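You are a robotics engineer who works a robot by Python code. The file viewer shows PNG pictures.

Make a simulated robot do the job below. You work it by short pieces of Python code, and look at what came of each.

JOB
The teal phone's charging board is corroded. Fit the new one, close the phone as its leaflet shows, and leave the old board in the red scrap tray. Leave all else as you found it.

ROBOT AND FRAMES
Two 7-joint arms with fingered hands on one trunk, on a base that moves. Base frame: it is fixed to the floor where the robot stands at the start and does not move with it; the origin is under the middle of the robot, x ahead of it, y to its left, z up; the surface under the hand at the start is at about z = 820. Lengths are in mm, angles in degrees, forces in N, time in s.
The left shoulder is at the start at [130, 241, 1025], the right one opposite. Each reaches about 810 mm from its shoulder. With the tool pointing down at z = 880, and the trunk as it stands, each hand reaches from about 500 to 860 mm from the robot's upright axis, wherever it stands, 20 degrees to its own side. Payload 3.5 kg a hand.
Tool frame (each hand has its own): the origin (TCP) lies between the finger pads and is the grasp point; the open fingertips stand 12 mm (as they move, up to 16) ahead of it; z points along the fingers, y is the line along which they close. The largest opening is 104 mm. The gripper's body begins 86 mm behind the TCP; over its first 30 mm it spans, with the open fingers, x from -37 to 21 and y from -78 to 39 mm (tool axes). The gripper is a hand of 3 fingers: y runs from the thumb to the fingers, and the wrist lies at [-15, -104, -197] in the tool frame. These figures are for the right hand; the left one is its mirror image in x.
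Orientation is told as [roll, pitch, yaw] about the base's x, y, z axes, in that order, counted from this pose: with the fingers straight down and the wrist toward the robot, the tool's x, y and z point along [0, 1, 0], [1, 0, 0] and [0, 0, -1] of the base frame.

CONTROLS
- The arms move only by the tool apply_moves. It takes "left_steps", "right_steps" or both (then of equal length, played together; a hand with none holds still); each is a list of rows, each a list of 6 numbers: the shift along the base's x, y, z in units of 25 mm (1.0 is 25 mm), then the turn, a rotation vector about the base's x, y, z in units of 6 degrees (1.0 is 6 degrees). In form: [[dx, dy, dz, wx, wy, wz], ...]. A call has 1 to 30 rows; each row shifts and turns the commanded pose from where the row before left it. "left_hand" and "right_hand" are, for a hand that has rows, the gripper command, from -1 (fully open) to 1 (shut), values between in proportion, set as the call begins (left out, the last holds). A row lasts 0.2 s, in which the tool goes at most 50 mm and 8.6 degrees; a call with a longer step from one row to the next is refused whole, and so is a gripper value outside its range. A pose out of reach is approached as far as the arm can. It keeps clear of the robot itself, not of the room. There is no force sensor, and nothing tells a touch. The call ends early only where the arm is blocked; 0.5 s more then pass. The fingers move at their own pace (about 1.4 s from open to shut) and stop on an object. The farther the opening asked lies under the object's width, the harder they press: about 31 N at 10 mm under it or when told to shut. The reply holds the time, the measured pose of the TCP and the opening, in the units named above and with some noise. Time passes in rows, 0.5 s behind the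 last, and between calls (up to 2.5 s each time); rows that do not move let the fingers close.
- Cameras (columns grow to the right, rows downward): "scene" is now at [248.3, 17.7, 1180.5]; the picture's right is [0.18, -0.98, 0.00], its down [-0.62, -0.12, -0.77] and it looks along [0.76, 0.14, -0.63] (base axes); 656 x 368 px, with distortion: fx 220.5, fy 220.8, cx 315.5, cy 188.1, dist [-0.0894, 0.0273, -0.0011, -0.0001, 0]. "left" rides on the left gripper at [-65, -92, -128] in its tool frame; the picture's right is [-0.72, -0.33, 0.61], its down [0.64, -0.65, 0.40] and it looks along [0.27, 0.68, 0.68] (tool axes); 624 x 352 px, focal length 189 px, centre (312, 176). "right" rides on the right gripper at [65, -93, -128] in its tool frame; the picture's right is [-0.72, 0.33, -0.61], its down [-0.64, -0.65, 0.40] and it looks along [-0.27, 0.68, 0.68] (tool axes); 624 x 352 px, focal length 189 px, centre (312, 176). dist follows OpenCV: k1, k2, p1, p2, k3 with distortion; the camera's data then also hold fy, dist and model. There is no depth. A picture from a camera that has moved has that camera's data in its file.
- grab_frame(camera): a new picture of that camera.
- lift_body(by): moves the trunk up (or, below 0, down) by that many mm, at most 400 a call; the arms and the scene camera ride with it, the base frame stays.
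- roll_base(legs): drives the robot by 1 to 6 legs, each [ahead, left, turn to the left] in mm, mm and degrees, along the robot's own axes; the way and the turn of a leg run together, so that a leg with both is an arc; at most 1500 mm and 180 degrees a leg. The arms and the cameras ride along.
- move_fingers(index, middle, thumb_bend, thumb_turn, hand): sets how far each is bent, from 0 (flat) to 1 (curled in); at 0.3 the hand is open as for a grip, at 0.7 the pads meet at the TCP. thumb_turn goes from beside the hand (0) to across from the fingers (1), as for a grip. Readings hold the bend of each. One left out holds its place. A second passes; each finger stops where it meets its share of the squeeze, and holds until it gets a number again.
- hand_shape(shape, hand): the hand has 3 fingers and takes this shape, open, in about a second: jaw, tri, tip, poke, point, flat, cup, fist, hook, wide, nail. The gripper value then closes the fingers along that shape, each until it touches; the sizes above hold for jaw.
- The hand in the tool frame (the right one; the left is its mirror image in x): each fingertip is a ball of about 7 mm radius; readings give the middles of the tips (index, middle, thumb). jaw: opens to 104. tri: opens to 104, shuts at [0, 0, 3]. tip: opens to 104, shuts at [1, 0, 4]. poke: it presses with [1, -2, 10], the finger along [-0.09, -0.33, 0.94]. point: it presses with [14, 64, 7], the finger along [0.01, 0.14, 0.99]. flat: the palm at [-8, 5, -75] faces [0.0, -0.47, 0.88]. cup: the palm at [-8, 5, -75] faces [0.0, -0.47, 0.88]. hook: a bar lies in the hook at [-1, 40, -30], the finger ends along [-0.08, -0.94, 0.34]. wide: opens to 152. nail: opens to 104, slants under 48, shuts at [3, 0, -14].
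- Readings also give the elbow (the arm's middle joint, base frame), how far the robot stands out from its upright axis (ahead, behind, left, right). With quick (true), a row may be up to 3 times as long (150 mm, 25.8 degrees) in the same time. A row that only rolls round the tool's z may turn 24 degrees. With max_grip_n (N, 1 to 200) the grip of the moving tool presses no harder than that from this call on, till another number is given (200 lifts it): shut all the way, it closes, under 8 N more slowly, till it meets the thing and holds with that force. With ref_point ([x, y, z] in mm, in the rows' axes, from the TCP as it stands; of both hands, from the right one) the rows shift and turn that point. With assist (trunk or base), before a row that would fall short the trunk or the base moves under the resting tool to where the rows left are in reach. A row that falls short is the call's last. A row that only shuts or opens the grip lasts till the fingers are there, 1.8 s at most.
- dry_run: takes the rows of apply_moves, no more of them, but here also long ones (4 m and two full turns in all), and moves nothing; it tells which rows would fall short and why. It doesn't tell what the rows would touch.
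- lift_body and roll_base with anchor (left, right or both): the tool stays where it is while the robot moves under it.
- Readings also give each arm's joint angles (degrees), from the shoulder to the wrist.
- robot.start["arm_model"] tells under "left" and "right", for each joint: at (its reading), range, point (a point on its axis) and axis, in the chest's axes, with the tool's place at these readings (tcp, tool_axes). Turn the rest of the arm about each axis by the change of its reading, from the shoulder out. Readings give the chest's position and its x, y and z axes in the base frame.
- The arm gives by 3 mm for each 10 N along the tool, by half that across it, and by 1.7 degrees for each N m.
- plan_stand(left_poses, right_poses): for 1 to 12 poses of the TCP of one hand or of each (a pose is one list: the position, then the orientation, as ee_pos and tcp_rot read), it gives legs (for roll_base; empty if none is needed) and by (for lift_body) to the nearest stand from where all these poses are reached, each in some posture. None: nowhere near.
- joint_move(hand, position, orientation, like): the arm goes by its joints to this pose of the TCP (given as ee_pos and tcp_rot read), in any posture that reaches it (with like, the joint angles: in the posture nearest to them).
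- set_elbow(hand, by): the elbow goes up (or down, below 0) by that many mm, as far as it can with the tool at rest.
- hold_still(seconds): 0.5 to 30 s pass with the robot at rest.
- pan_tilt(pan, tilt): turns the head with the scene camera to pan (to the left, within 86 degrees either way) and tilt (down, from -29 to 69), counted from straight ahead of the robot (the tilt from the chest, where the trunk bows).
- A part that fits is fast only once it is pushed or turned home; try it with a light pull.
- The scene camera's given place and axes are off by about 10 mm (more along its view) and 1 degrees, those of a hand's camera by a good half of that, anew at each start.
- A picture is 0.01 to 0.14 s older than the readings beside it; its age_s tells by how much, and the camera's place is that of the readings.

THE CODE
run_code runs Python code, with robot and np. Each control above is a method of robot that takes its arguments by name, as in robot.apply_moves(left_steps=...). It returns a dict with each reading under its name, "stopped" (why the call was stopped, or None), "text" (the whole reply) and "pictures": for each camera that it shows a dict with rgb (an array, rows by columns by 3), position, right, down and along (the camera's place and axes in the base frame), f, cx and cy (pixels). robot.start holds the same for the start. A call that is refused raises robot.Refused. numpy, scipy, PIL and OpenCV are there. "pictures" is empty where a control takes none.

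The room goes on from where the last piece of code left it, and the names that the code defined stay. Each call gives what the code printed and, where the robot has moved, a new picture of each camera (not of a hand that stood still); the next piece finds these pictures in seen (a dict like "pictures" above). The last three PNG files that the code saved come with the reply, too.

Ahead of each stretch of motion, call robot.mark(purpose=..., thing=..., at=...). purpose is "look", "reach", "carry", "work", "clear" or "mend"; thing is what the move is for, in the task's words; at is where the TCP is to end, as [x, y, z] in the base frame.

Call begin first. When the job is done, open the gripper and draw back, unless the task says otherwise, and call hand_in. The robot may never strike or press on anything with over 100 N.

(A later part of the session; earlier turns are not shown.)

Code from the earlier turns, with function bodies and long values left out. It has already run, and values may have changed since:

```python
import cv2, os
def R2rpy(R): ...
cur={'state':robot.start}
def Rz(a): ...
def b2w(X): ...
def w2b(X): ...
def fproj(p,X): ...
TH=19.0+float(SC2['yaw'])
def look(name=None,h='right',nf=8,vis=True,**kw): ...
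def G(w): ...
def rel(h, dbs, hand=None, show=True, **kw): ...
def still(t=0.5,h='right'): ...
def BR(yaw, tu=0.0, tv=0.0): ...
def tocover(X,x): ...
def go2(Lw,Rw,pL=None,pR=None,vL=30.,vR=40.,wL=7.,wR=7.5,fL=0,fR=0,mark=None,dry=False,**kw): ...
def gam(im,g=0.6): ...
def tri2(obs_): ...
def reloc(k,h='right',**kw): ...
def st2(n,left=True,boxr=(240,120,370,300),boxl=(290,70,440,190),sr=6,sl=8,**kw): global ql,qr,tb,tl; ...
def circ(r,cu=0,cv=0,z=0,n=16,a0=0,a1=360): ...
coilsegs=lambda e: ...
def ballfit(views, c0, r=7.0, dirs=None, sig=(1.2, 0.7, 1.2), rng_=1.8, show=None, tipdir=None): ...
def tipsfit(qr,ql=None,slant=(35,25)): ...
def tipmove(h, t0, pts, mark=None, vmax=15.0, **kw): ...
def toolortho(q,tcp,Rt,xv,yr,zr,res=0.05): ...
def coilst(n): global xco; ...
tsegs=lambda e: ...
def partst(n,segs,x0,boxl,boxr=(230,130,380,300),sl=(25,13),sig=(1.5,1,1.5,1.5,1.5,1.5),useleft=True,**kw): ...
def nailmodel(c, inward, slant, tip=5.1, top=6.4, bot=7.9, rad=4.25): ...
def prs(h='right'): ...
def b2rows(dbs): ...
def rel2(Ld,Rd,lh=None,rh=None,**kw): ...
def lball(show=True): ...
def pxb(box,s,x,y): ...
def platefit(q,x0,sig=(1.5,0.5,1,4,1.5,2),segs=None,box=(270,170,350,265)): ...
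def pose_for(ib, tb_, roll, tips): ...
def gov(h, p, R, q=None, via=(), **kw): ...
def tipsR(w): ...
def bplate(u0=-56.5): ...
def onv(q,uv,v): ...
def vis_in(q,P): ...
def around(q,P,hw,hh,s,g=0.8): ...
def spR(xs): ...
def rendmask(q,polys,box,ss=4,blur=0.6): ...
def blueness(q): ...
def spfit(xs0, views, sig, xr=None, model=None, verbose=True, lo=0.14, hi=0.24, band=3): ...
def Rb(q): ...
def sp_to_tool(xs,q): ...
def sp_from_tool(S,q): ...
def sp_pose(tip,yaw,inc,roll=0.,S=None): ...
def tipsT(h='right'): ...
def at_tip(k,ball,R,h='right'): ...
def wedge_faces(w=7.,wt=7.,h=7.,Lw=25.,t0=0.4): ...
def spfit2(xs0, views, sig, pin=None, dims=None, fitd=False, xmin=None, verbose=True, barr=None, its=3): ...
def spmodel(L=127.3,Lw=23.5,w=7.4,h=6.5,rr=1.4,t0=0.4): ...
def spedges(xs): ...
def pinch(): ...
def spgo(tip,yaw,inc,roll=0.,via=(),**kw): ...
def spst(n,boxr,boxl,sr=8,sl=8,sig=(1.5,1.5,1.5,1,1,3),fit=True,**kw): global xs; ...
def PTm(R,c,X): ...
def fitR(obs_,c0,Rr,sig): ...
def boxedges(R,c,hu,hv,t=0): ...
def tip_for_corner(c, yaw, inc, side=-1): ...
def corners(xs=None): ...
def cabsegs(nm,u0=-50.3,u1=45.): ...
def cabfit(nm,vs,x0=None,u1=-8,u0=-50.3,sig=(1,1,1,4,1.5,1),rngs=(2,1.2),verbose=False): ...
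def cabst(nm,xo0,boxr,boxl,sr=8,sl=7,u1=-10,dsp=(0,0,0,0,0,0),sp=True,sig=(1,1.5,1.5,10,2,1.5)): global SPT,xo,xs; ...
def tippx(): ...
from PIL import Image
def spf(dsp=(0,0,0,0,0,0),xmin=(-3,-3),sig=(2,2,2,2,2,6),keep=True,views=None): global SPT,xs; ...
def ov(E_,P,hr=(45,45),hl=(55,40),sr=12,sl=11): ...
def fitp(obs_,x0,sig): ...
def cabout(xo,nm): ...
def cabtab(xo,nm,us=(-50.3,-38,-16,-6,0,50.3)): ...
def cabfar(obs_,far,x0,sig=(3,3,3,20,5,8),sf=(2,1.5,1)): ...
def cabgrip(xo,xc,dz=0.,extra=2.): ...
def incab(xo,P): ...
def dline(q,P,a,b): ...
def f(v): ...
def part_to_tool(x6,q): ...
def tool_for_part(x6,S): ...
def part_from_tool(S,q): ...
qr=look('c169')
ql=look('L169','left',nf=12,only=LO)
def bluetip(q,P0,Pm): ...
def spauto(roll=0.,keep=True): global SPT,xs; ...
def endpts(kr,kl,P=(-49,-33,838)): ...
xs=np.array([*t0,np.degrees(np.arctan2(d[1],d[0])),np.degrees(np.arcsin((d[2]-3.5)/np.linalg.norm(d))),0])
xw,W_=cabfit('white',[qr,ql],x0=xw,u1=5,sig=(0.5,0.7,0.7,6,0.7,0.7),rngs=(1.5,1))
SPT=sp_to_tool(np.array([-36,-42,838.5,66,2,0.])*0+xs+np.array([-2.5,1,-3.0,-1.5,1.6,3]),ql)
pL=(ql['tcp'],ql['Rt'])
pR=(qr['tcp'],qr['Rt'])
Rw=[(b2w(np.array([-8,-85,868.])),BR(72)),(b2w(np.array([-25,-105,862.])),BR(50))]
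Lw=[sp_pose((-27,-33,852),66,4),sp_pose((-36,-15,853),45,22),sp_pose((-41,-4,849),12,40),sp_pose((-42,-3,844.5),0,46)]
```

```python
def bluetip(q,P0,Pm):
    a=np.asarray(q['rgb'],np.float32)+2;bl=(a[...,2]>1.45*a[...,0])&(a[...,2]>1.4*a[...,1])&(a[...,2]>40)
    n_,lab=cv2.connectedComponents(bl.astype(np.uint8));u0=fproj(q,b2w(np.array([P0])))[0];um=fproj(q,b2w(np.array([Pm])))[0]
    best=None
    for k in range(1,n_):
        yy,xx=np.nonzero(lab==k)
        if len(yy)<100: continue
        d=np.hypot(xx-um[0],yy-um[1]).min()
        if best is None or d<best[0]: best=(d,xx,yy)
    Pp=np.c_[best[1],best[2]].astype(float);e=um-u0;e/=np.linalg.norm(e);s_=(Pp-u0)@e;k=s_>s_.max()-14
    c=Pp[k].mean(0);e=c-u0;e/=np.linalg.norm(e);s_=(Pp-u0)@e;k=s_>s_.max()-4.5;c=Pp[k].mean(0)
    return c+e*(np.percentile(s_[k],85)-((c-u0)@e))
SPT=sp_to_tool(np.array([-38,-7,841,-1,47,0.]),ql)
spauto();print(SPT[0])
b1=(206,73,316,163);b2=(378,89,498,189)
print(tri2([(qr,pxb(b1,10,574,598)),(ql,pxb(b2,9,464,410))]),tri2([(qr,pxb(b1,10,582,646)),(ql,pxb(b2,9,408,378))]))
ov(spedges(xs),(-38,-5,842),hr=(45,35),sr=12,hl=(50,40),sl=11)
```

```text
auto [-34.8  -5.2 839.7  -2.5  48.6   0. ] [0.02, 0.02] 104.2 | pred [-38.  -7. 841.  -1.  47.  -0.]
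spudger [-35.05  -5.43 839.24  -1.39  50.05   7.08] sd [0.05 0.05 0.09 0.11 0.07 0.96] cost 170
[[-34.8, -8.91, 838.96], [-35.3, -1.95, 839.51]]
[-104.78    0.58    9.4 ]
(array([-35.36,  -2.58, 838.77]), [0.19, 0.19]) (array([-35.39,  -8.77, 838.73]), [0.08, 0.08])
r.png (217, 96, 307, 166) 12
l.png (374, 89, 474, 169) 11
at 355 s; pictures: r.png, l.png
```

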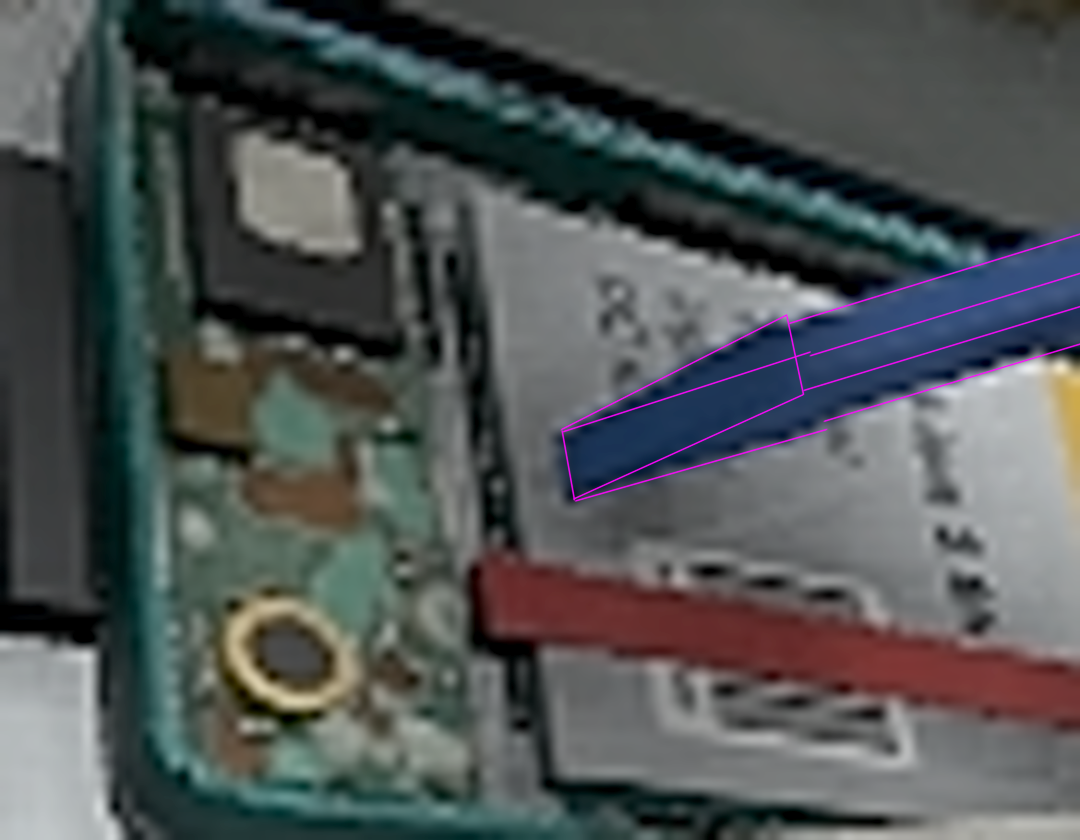

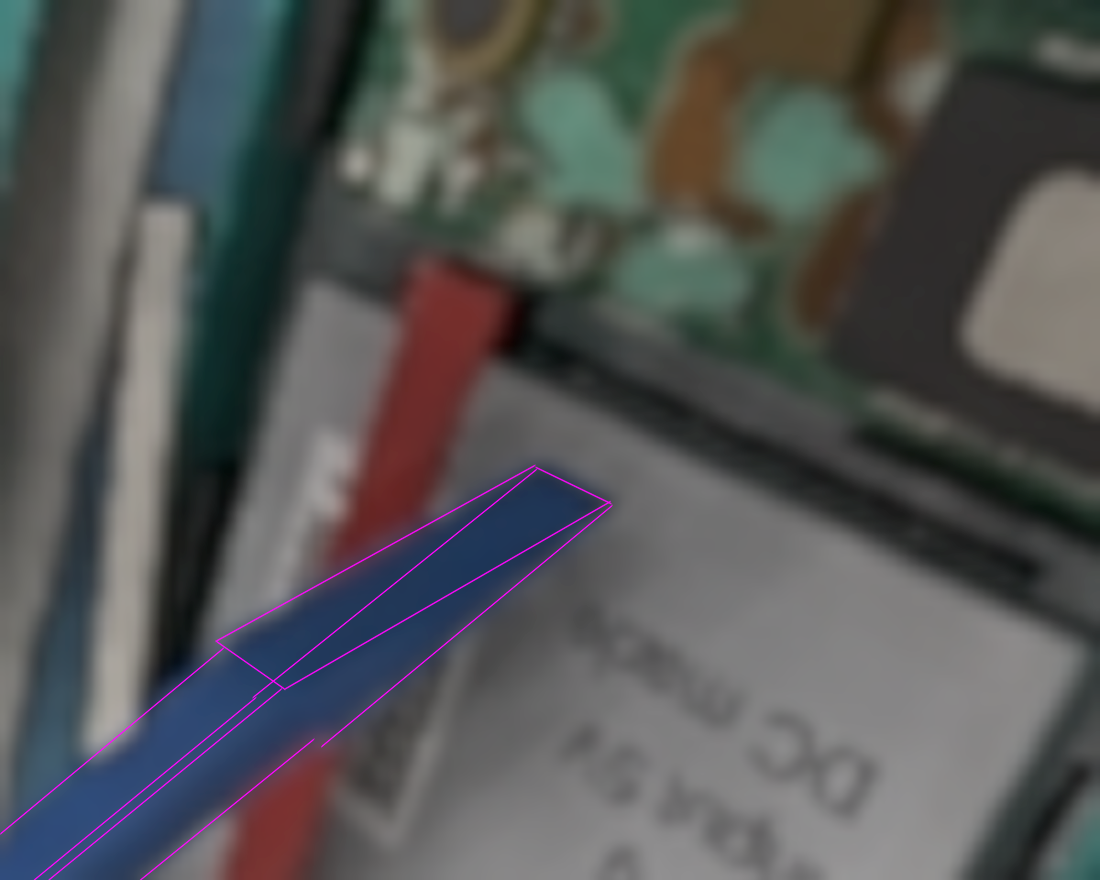

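```python
xs[5]=2;xs[2]-=0.3;SPT=sp_to_tool(xs,ql)
spgo((-43.4,-2.5,833.0),0,46,via=[((-42.5,-2.5,839),0,46.5)],vmax=3,wmax=2,mark=('reach','old board'))
st2(187,boxr=(200,90,440,280),boxl=(330,60,540,240),sr=5,sl=6)
spauto(keep=False)
ov(spedges(xs),(-45,-3,835),hr=(40,32),sr=14,hl=(45,35),sl=12)
```

```text
t 356.7 [ 26.05  -5.18 909.6 ] [44.2, -2.4, -76.2] w 1.0 [[-5.2, 6.0, 2.6], [10.1, 5.8, 2.6], [0.0, -10.7, 1.9]] [0.7, 0.7, 0.67, 1.0]
   lines 172 patches ['lab', 'lab2', 'scrNL', 'scrNR', 'tph_fr', 'tph_nr', 'blue', 'dark', 'pcb', 'bLi'] ph [-0.04  0.37 -0.01] sd [0.09 0.11 0.13]
look c187 tcp(b) [ -24.97 -105.41  862.12] rpy [ 0.09 -0.33 50.02] | cam [ -25.06 -105.98  861.  ] | read [ -24.99 -107.05  861.6 ] d [-0.03  0.59  1.17  0.02  0.05 -0.05]
R tips [[-24.5, -95.2, 858.3], [-31.1, -112.6, 859.1]] w 4.8 [0.69, 0.69, 0.68, 1.0]
   lines 153 patches ['scrNL', 'blue', 'red', 'dark', 'pcb', 'bLi', 'bmod', 'binp'] ph [ 0.22 -0.37  0.14] sd [0.13 0.12 0.22]
look L187 tcp(b) [ 25.25  -5.27 912.95] rpy [ 44.14  -2.26 -95.36] | cam [ 27.87  -3.11 910.33] | read [ 26.05  -5.18 909.6 ] d [-1.76 -2.84  2.53 -0.03 -0.02 -0.02]
L tip [ 22.8 -11.3 907.7] [-5.2, 6.0, 2.6]
auto [-43.1  -2.4 833.9  -0.6  44.8   0. ] [0.22, 0.22] 104.1 | pred [-43.5  -2.6 833.    0.3  46.   -0.2]
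spudger [-43.72  -2.71 833.4    0.49  45.95   4.83] sd [0.06 0.06 0.09 0.1  0.07 1.06] cost 153
[[-43.48, -6.2, 833.19], [-43.97, 0.78, 833.6]]
r.png (213, 100, 293, 164) 14
l.png (379, 95, 469, 165) 12
at 357 s; pictures: scene, left, r.png, l.png
```

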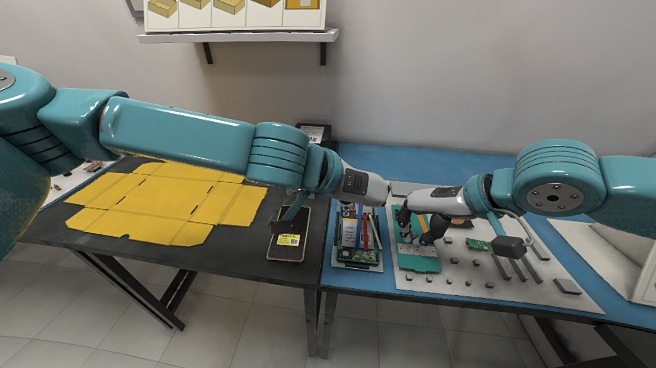

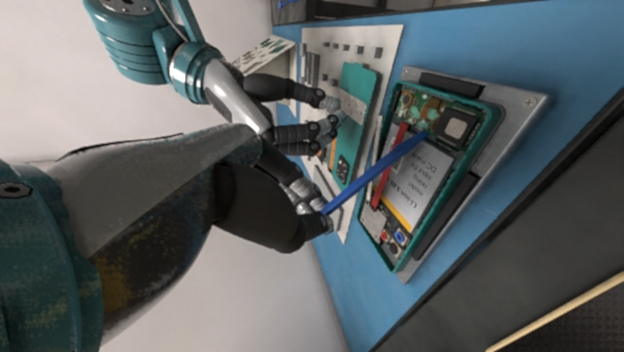

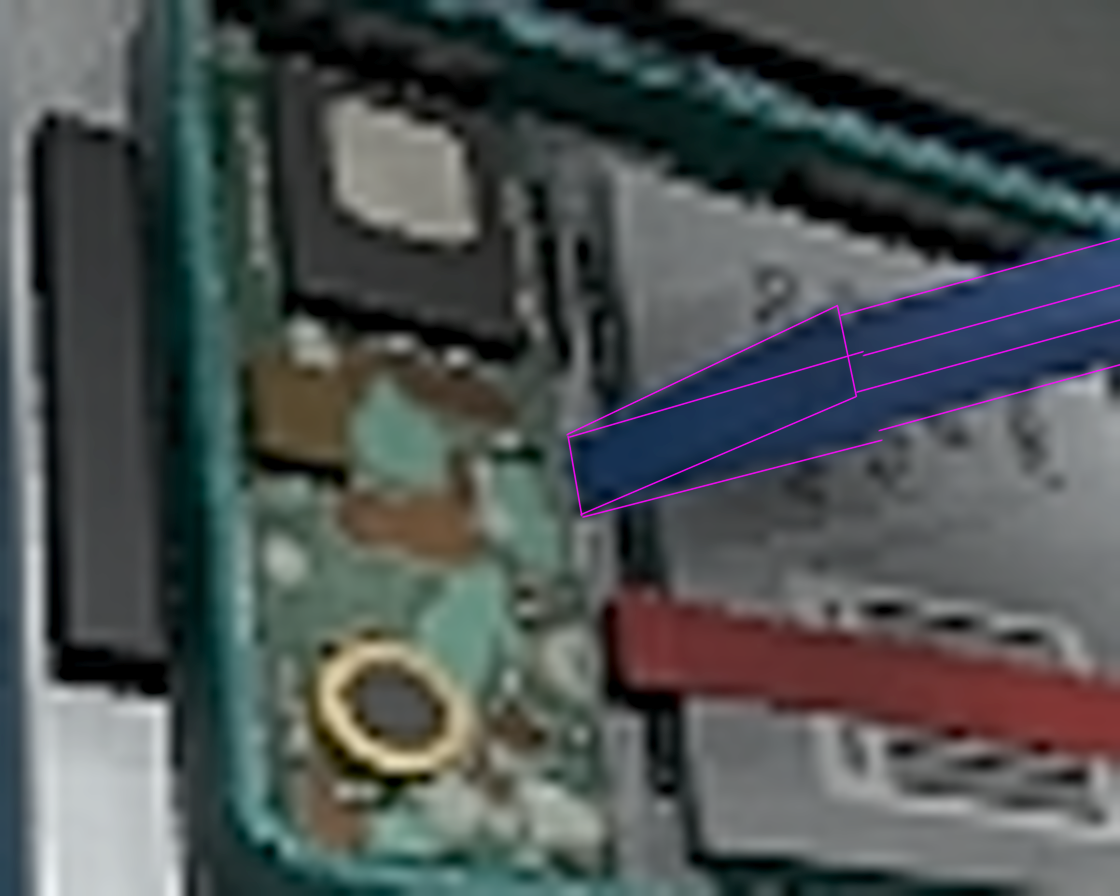

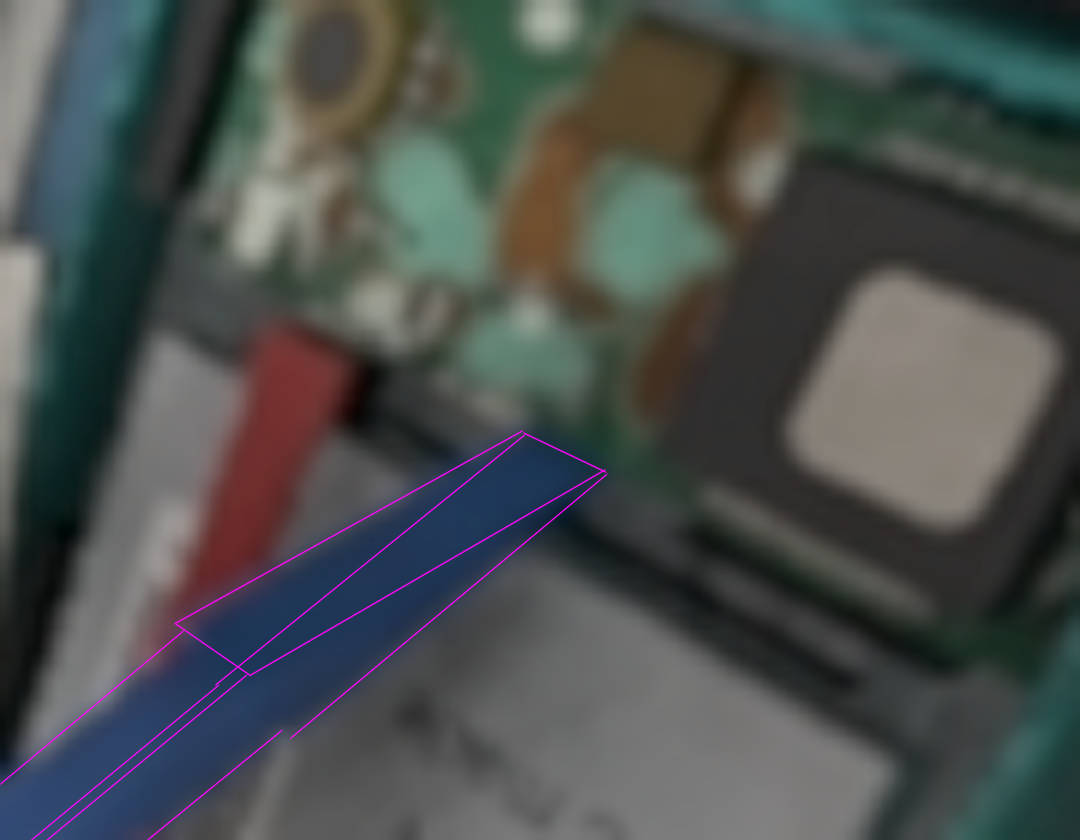

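```python
xs[5]=2;SPT=sp_to_tool(xs,ql)
spgo((-47.0,-2.7,830.3),0.5,44,via=[((-43.9,-2.7,831.6),0.5,46)],vmax=1.5,wmax=1,mark=('work','old board'))
st2(188,boxr=(200,90,440,280),boxl=(330,60,540,240),sr=5,sl=6)
spf(dsp=(1.5,0,1.5,0,0,0),xmin=(2,2),keep=False,sig=(1.5,1.5,1.5,1.5,1.5,3))
ov([],(-52,-3,835),hr=(40,32),sr=14,hl=(45,35),sl=12)
```

```text
t 358.3 [ 28.57  -3.73 907.7 ] [42.8, -3.8, -77.5] w 1.0 [[-5.2, 6.0, 2.6], [10.1, 5.8, 2.6], [1.4, -9.6, 2.2]] [0.7, 0.7, 0.67, 1.0]
   lines 171 patches ['lab', 'lab2', 'scrNL', 'scrNR', 'tph_fr', 'tph_nr', 'blue', 'dark', 'pcb', 'bLi'] ph [-0.21  0.41 -0.  ] sd [0.1  0.11 0.13]
look c188 tcp(b) [ -24.87 -105.5   861.89] rpy [ 0.1  -0.32 50.01] | cam [ -24.94 -106.14  860.77] | read [ -24.84 -107.21  861.4 ] d [-0.09  0.67  1.17  0.02  0.05 -0.05]
R tips [[-24.4, -95.3, 858.0], [-31.0, -112.7, 858.8]] w 4.8 [0.69, 0.69, 0.68, 1.0]
   lines 157 patches ['scrNL', 'scrNR', 'blue', 'red', 'dark', 'pcb', 'bLi', 'bmod', 'binp'] ph [ 0.07 -0.44  0.12] sd [0.13 0.11 0.21]
look L188 tcp(b) [ 27.02  -6.04 909.64] rpy [ 42.74  -3.71 -96.78] | cam [ 27.93  -5.03 908.13] | read [ 28.57  -3.73 907.7 ] d [-0.55 -1.27  1.44 -0.   -0.03  0.  ]
L tip [ 24.2 -12.1 904.6] [-5.2, 6.0, 2.6]
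pred    [-42.51  -3.43 833.43   0.29  44.39   0.18]
spudger [-43.78  -2.74 833.57  -0.47  43.92   3.16] sd [0.06 0.05 0.09 0.1  0.07 0.92] cost 160
[[-43.68, -6.23, 833.43], [-43.89, 0.76, 833.71]]
r.png (206, 98, 286, 162) 14
l.png (382, 87, 472, 157) 12
at 358 s; pictures: scene, left, r.png, l.png
```

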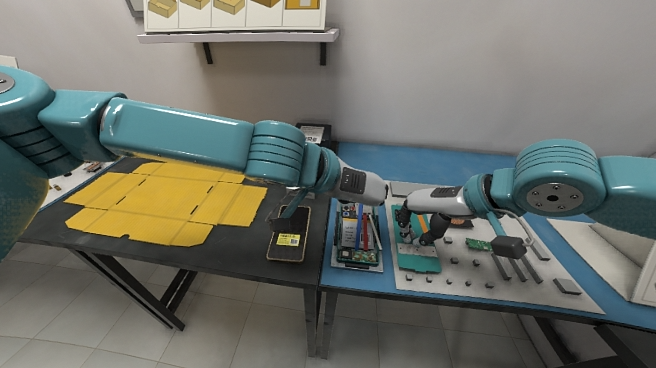

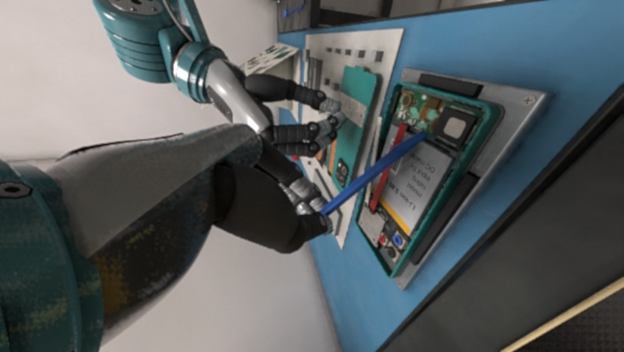

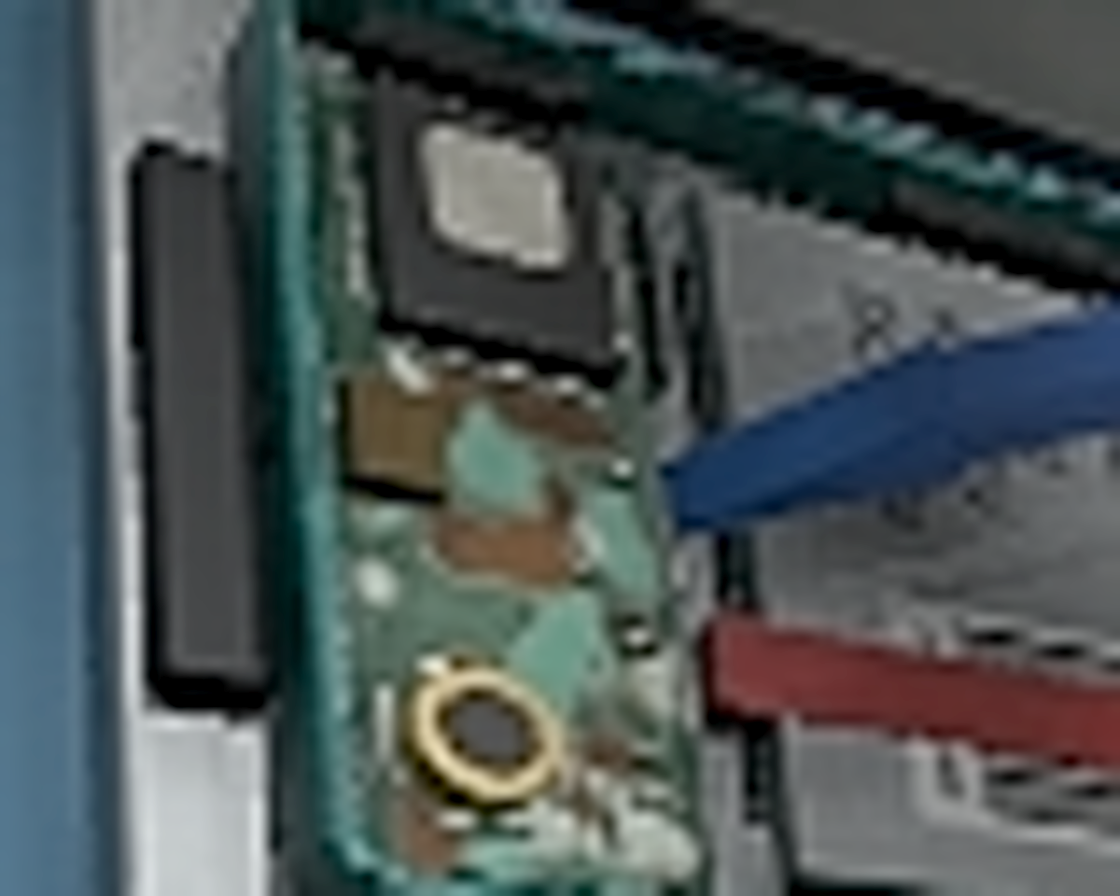

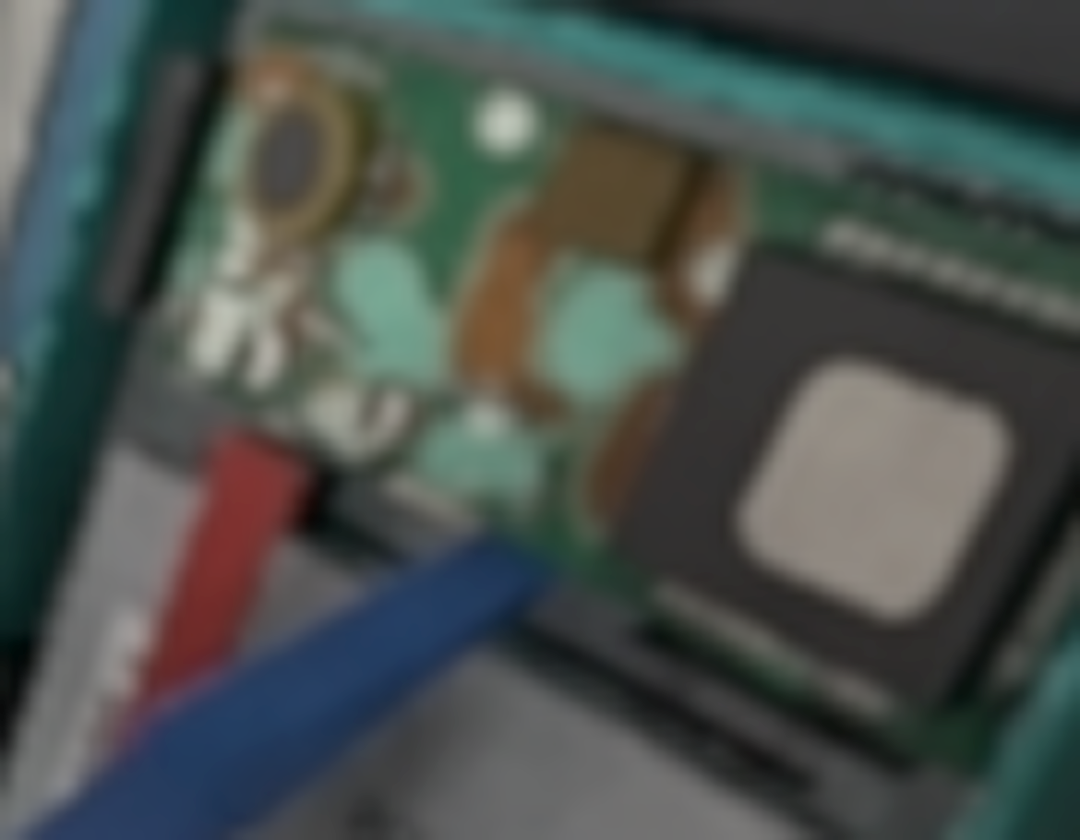

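```python
import inspect
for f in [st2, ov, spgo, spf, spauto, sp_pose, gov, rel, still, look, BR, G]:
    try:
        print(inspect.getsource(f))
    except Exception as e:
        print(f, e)
```

```text
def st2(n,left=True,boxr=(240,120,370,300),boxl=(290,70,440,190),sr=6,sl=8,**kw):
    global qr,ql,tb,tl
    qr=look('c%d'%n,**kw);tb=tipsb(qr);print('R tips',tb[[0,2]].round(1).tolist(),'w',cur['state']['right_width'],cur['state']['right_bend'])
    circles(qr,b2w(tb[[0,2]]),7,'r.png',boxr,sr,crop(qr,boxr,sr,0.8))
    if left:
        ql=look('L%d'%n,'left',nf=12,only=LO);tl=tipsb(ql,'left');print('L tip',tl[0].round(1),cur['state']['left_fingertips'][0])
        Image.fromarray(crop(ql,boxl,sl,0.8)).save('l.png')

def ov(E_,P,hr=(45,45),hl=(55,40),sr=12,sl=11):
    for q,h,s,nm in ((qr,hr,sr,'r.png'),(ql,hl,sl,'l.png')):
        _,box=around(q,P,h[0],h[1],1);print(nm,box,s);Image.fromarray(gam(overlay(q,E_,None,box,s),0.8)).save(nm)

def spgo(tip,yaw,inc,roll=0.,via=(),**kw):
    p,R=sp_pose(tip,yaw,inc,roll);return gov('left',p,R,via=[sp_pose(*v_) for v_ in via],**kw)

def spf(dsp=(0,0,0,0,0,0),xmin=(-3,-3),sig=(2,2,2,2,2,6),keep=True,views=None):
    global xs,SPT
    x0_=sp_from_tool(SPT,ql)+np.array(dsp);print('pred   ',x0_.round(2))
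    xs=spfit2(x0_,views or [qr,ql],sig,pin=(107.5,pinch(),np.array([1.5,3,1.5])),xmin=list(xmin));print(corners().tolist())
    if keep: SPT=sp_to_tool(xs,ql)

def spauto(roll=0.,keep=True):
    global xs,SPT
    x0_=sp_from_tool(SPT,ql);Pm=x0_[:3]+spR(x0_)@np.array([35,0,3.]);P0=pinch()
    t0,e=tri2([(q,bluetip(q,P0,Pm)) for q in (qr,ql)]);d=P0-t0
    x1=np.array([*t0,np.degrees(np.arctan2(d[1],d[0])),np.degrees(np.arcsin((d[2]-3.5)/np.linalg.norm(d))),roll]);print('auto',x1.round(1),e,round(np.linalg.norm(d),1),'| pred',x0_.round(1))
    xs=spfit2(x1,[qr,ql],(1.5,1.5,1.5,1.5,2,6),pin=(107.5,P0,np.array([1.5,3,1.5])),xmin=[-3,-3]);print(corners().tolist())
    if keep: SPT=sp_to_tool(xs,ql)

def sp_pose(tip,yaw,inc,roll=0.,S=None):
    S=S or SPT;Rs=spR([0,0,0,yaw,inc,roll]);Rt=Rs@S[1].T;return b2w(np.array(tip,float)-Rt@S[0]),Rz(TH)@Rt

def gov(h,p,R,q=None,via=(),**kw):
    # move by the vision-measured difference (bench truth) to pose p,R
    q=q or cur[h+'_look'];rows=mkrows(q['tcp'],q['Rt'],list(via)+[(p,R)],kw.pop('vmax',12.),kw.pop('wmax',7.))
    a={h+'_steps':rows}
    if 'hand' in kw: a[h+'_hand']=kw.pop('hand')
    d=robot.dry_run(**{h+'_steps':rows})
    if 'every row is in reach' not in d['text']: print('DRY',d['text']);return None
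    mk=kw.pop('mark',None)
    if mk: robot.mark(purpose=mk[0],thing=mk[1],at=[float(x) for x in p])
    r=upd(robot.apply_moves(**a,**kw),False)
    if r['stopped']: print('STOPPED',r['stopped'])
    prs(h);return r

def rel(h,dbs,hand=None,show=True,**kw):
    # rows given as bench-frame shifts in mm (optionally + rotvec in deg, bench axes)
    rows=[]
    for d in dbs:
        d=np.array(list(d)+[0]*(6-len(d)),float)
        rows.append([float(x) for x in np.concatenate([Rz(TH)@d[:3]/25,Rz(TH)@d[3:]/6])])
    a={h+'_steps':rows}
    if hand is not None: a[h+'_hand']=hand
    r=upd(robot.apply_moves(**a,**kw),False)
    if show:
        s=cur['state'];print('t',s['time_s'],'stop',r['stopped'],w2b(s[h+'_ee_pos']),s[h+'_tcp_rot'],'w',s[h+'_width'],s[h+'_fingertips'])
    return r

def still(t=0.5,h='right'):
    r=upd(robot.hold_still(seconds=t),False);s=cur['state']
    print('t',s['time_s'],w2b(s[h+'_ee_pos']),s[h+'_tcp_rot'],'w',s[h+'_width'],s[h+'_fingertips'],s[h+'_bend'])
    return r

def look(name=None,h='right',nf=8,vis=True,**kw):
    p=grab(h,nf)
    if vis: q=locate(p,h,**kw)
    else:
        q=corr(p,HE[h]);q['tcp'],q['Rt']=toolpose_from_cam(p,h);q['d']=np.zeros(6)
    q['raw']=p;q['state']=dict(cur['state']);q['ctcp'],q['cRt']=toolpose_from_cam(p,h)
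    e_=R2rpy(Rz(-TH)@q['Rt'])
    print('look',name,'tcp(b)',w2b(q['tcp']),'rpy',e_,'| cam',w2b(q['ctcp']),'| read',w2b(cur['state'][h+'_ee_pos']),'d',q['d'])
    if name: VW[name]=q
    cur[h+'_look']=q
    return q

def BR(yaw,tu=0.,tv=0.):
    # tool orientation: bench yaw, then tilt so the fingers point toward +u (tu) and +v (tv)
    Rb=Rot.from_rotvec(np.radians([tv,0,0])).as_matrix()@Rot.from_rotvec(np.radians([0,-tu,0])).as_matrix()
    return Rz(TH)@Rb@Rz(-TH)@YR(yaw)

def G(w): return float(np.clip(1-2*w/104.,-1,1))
at 358 s; pictures: none, as the robot has not moved
```

```python
st2(189)
print(sp_from_tool(SPT,ql).round(2))
Image.fromarray(cur['left_look']['raw']['rgb']).resize((1248,704),Image.LANCZOS).save('a.png')
```

```text
lines 171 patches ['lab', 'lab2', 'scrNL', 'scrNR', 'tph_fr', 'tph_nr', 'blue', 'dark', 'bLi'] ph [-0.23  0.49  0.01] sd [0.1  0.11 0.13]
look c189 tcp(b) [ -24.87 -105.5   861.89] rpy [ 0.1  -0.32 50.01] | cam [ -24.94 -106.14  860.77] | read [ -24.84 -107.21  861.4 ] d [-0.09  0.67  1.17  0.02  0.05 -0.05]
R tips [[-24.4, -95.3, 858.0], [-31.0, -112.7, 858.8]] w 4.8 [0.69, 0.69, 0.68, 1.0]
   lines 156 patches ['scrNL', 'scrNR', 'blue', 'red', 'dark', 'pcb', 'bLi', 'bmod', 'binp'] ph [ 0.07 -0.44  0.12] sd [0.13 0.11 0.21]
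look L189 tcp(b) [ 27.02  -6.05 909.63] rpy [ 42.74  -3.71 -96.78] | cam [ 27.93  -5.03 908.13] | read [ 28.57  -3.73 907.7 ] d [-0.55 -1.27  1.43 -0.   -0.03  0.  ]
L tip [ 24.2 -12.1 904.6] [-5.2, 6.0, 2.6]
[-44.01  -3.44 831.92   0.29  44.39   0.18]
Traceback (most recent call last):
  File "code343", line 3, in <module>
    Image.fromarray(cur['left_look']['raw']['rgb']).resize((1248,704),Image.LANCZOS).save('a.png')
    ~~~~~~~~~~~~~~~^^^^^^^^^^^^^^^^^^^^^^^^^^^^^^^^
TypeError: Cannot handle this data type: (1, 1, 3), <f4
at 358 s; pictures: r.png, l.png
```

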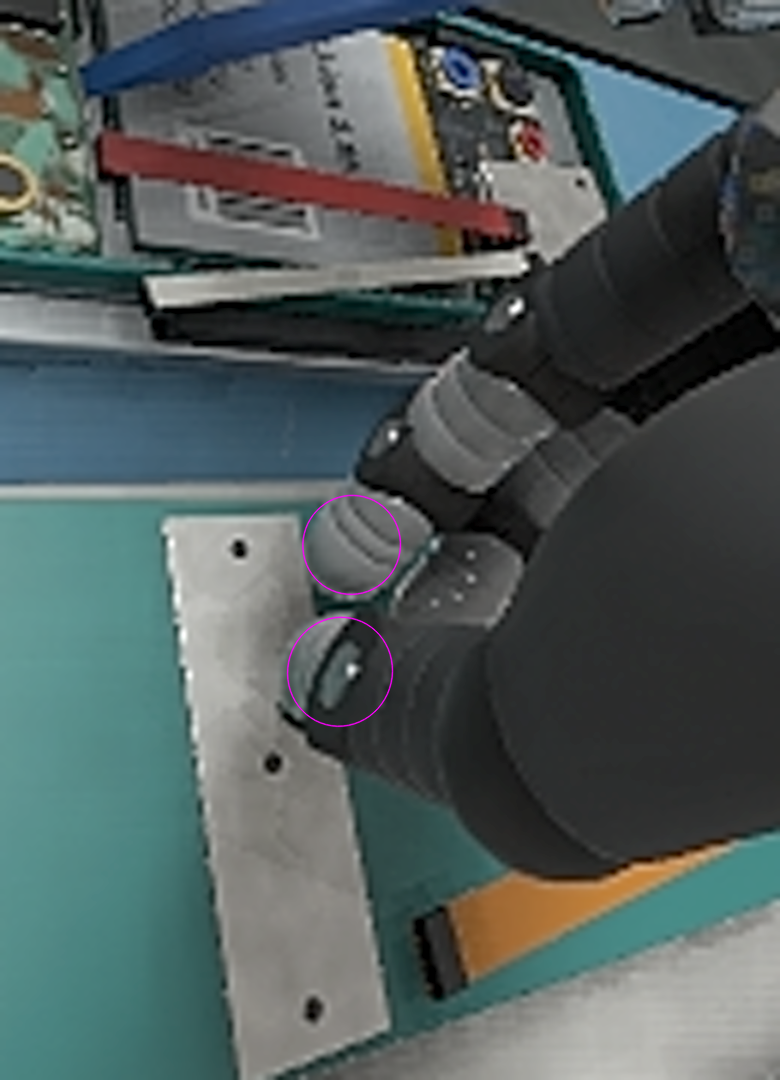

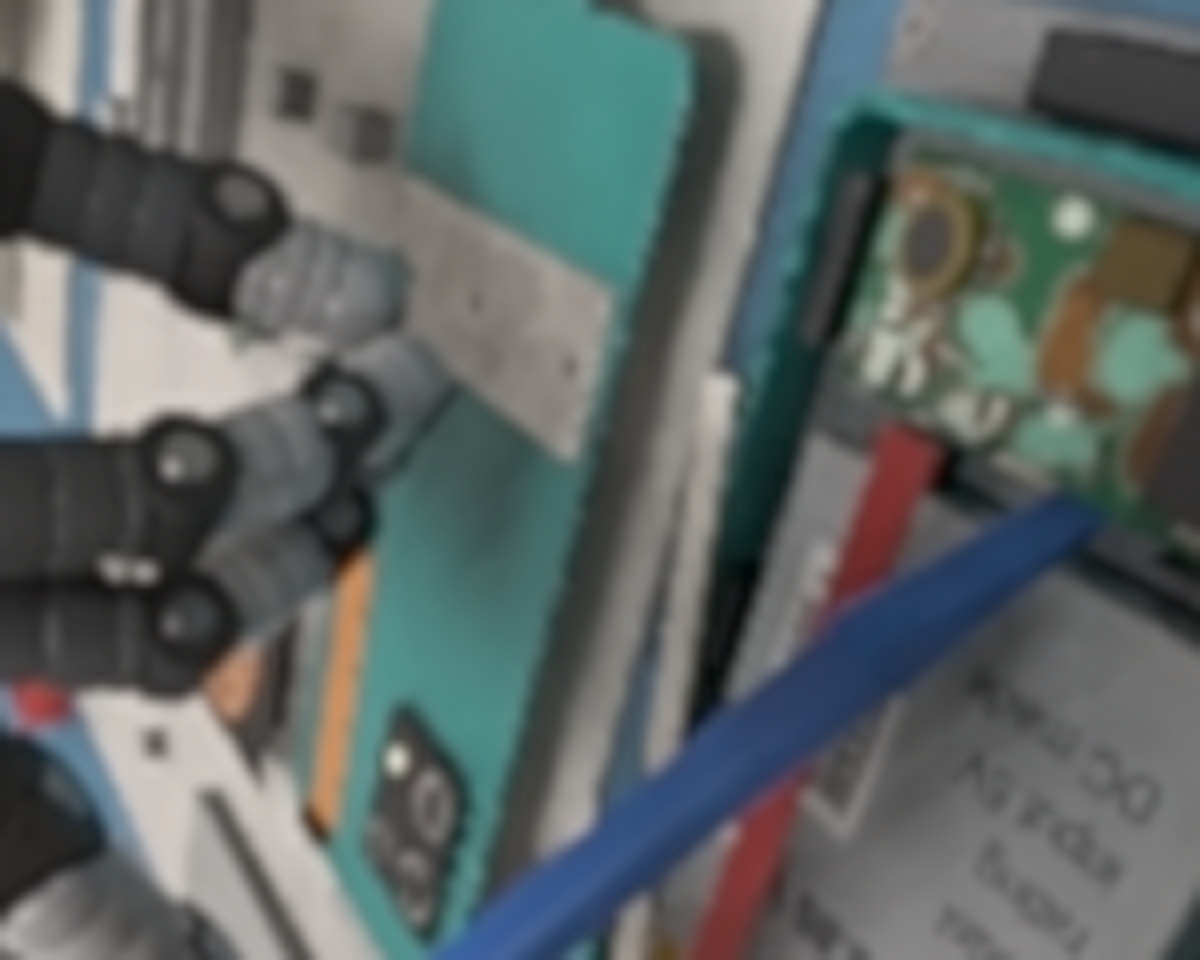

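```python
def full(q,nm,s=2):
    Image.fromarray(gam(np.clip(q['raw']['rgb'],0,255).astype(np.uint8),0.8)).resize((624*s,352*s),Image.LANCZOS).save(nm)
full(qr,'a.png');full(ql,'b.png')
sc_=robot.grab_frame(camera='scene')['pictures']['scene']
Image.fromarray(sc_['rgb']).resize((1312,736),Image.LANCZOS).save('c.png')
```

```text
at 358 s; pictures: a.png, b.png, c.png
```

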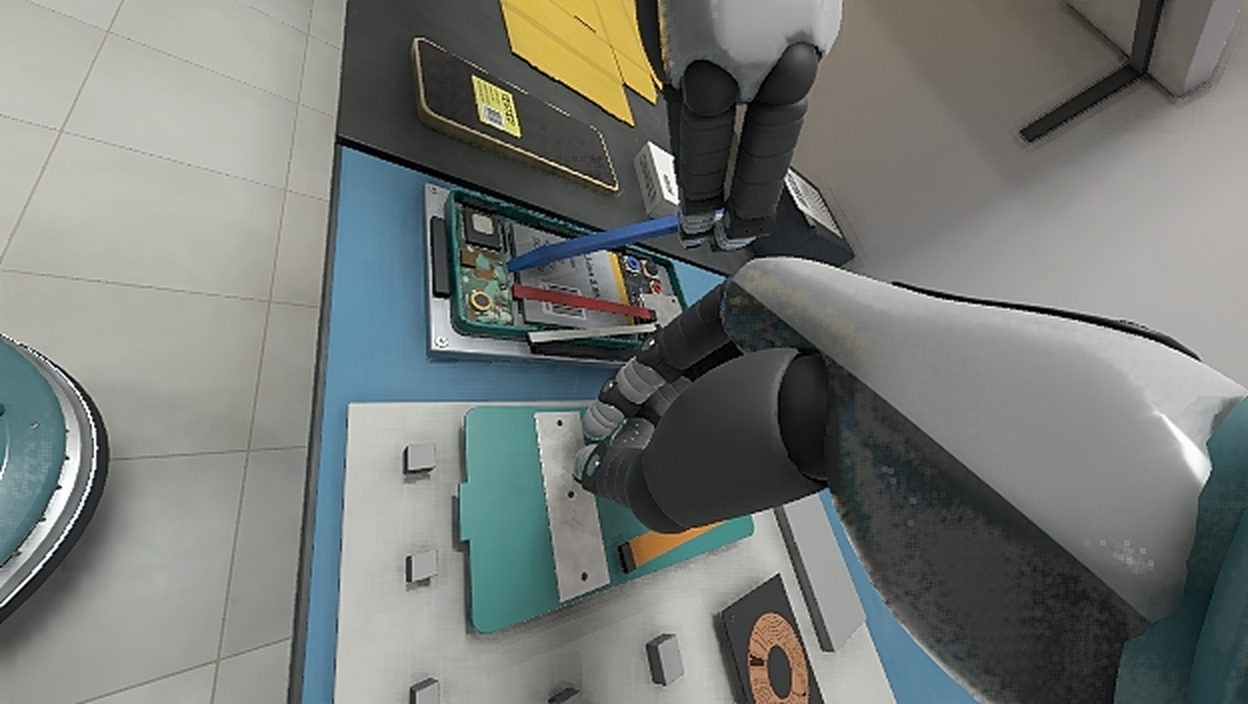

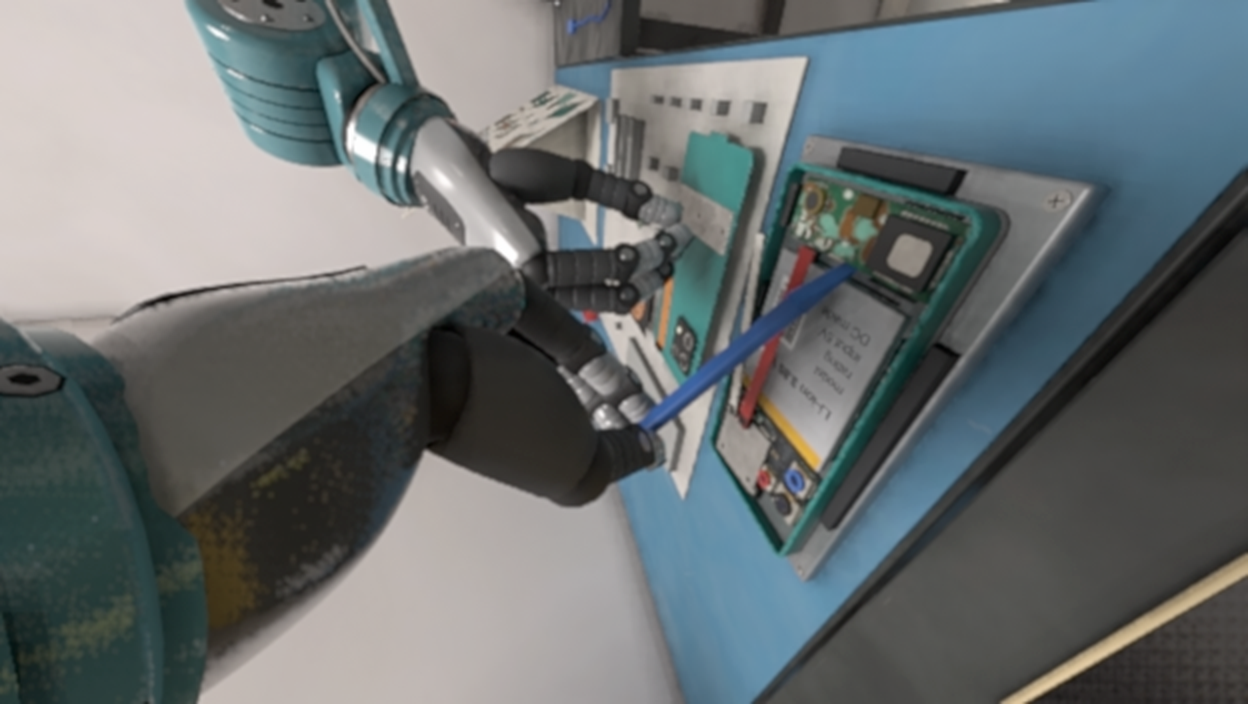

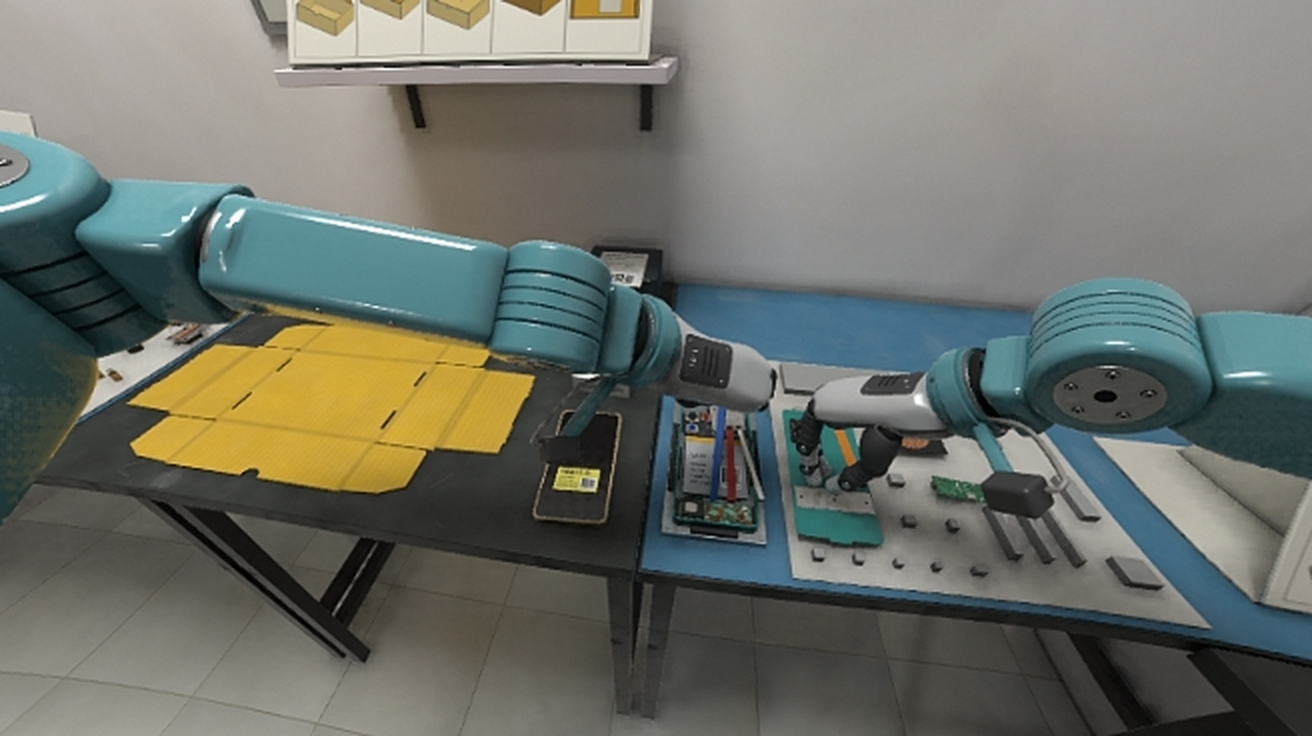

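```python
spgo((-47.6,-2.7,830.8),0,33,vmax=6,wmax=2.5,mark=('work','old charging board'))
st2(190,boxr=(215,90,295,180),boxl=(380,80,500,170),sr=12,sl=10)
print(sp_from_tool(SPT,ql).round(2))
```

```text
t 359.8 [ 35.44  -3.16 886.9 ] [30.9, -5.4, -76.9] w 0.9 [[-5.4, 5.5, 4.4], [10.1, 5.8, 2.6], [-0.8, -9.9, 2.5]] [0.7, 0.7, 0.67, 1.0]
   lines 172 patches ['lab', 'lab2', 'scrNL', 'scrNR', 'tph_fr', 'tph_nr', 'blue', 'dark'] ph [ 0.02  0.35 -0.  ] sd [0.1  0.12 0.13]
look c190 tcp(b) [ -25.46 -105.26  862.05] rpy [ 0.06 -0.33 50.04] | cam [ -25.48 -105.84  860.94] | read [ -25.5  -106.98  861.6 ] d [-0.09  0.57  1.17  0.02  0.06 -0.04]
R tips [[-25.0, -95.1, 858.2], [-31.6, -112.5, 859.0]] w 4.8 [0.69, 0.69, 0.68, 1.0]
   lines 173 patches ['scrNL', 'blue', 'red', 'dark', 'pcb', 'bLi', 'bmod', 'binp'] ph [ 0.05 -0.58  0.12] sd [0.13 0.11 0.19]
look L190 tcp(b) [ 34.08  -4.13 890.25] rpy [ 30.99  -5.41 -96.09] | cam [ 35.43  -2.83 887.35] | read [ 35.44  -3.16 886.9 ] d [-0.87 -1.75  2.92 -0.03  0.02  0.05]
L tip [ 31.1  -9.9 884.3] [-5.4, 5.5, 4.4]
[-51.36  -1.64 828.74   0.29  32.56  -0.23]
at 360 s; pictures: scene, left, r.png, l.png
```

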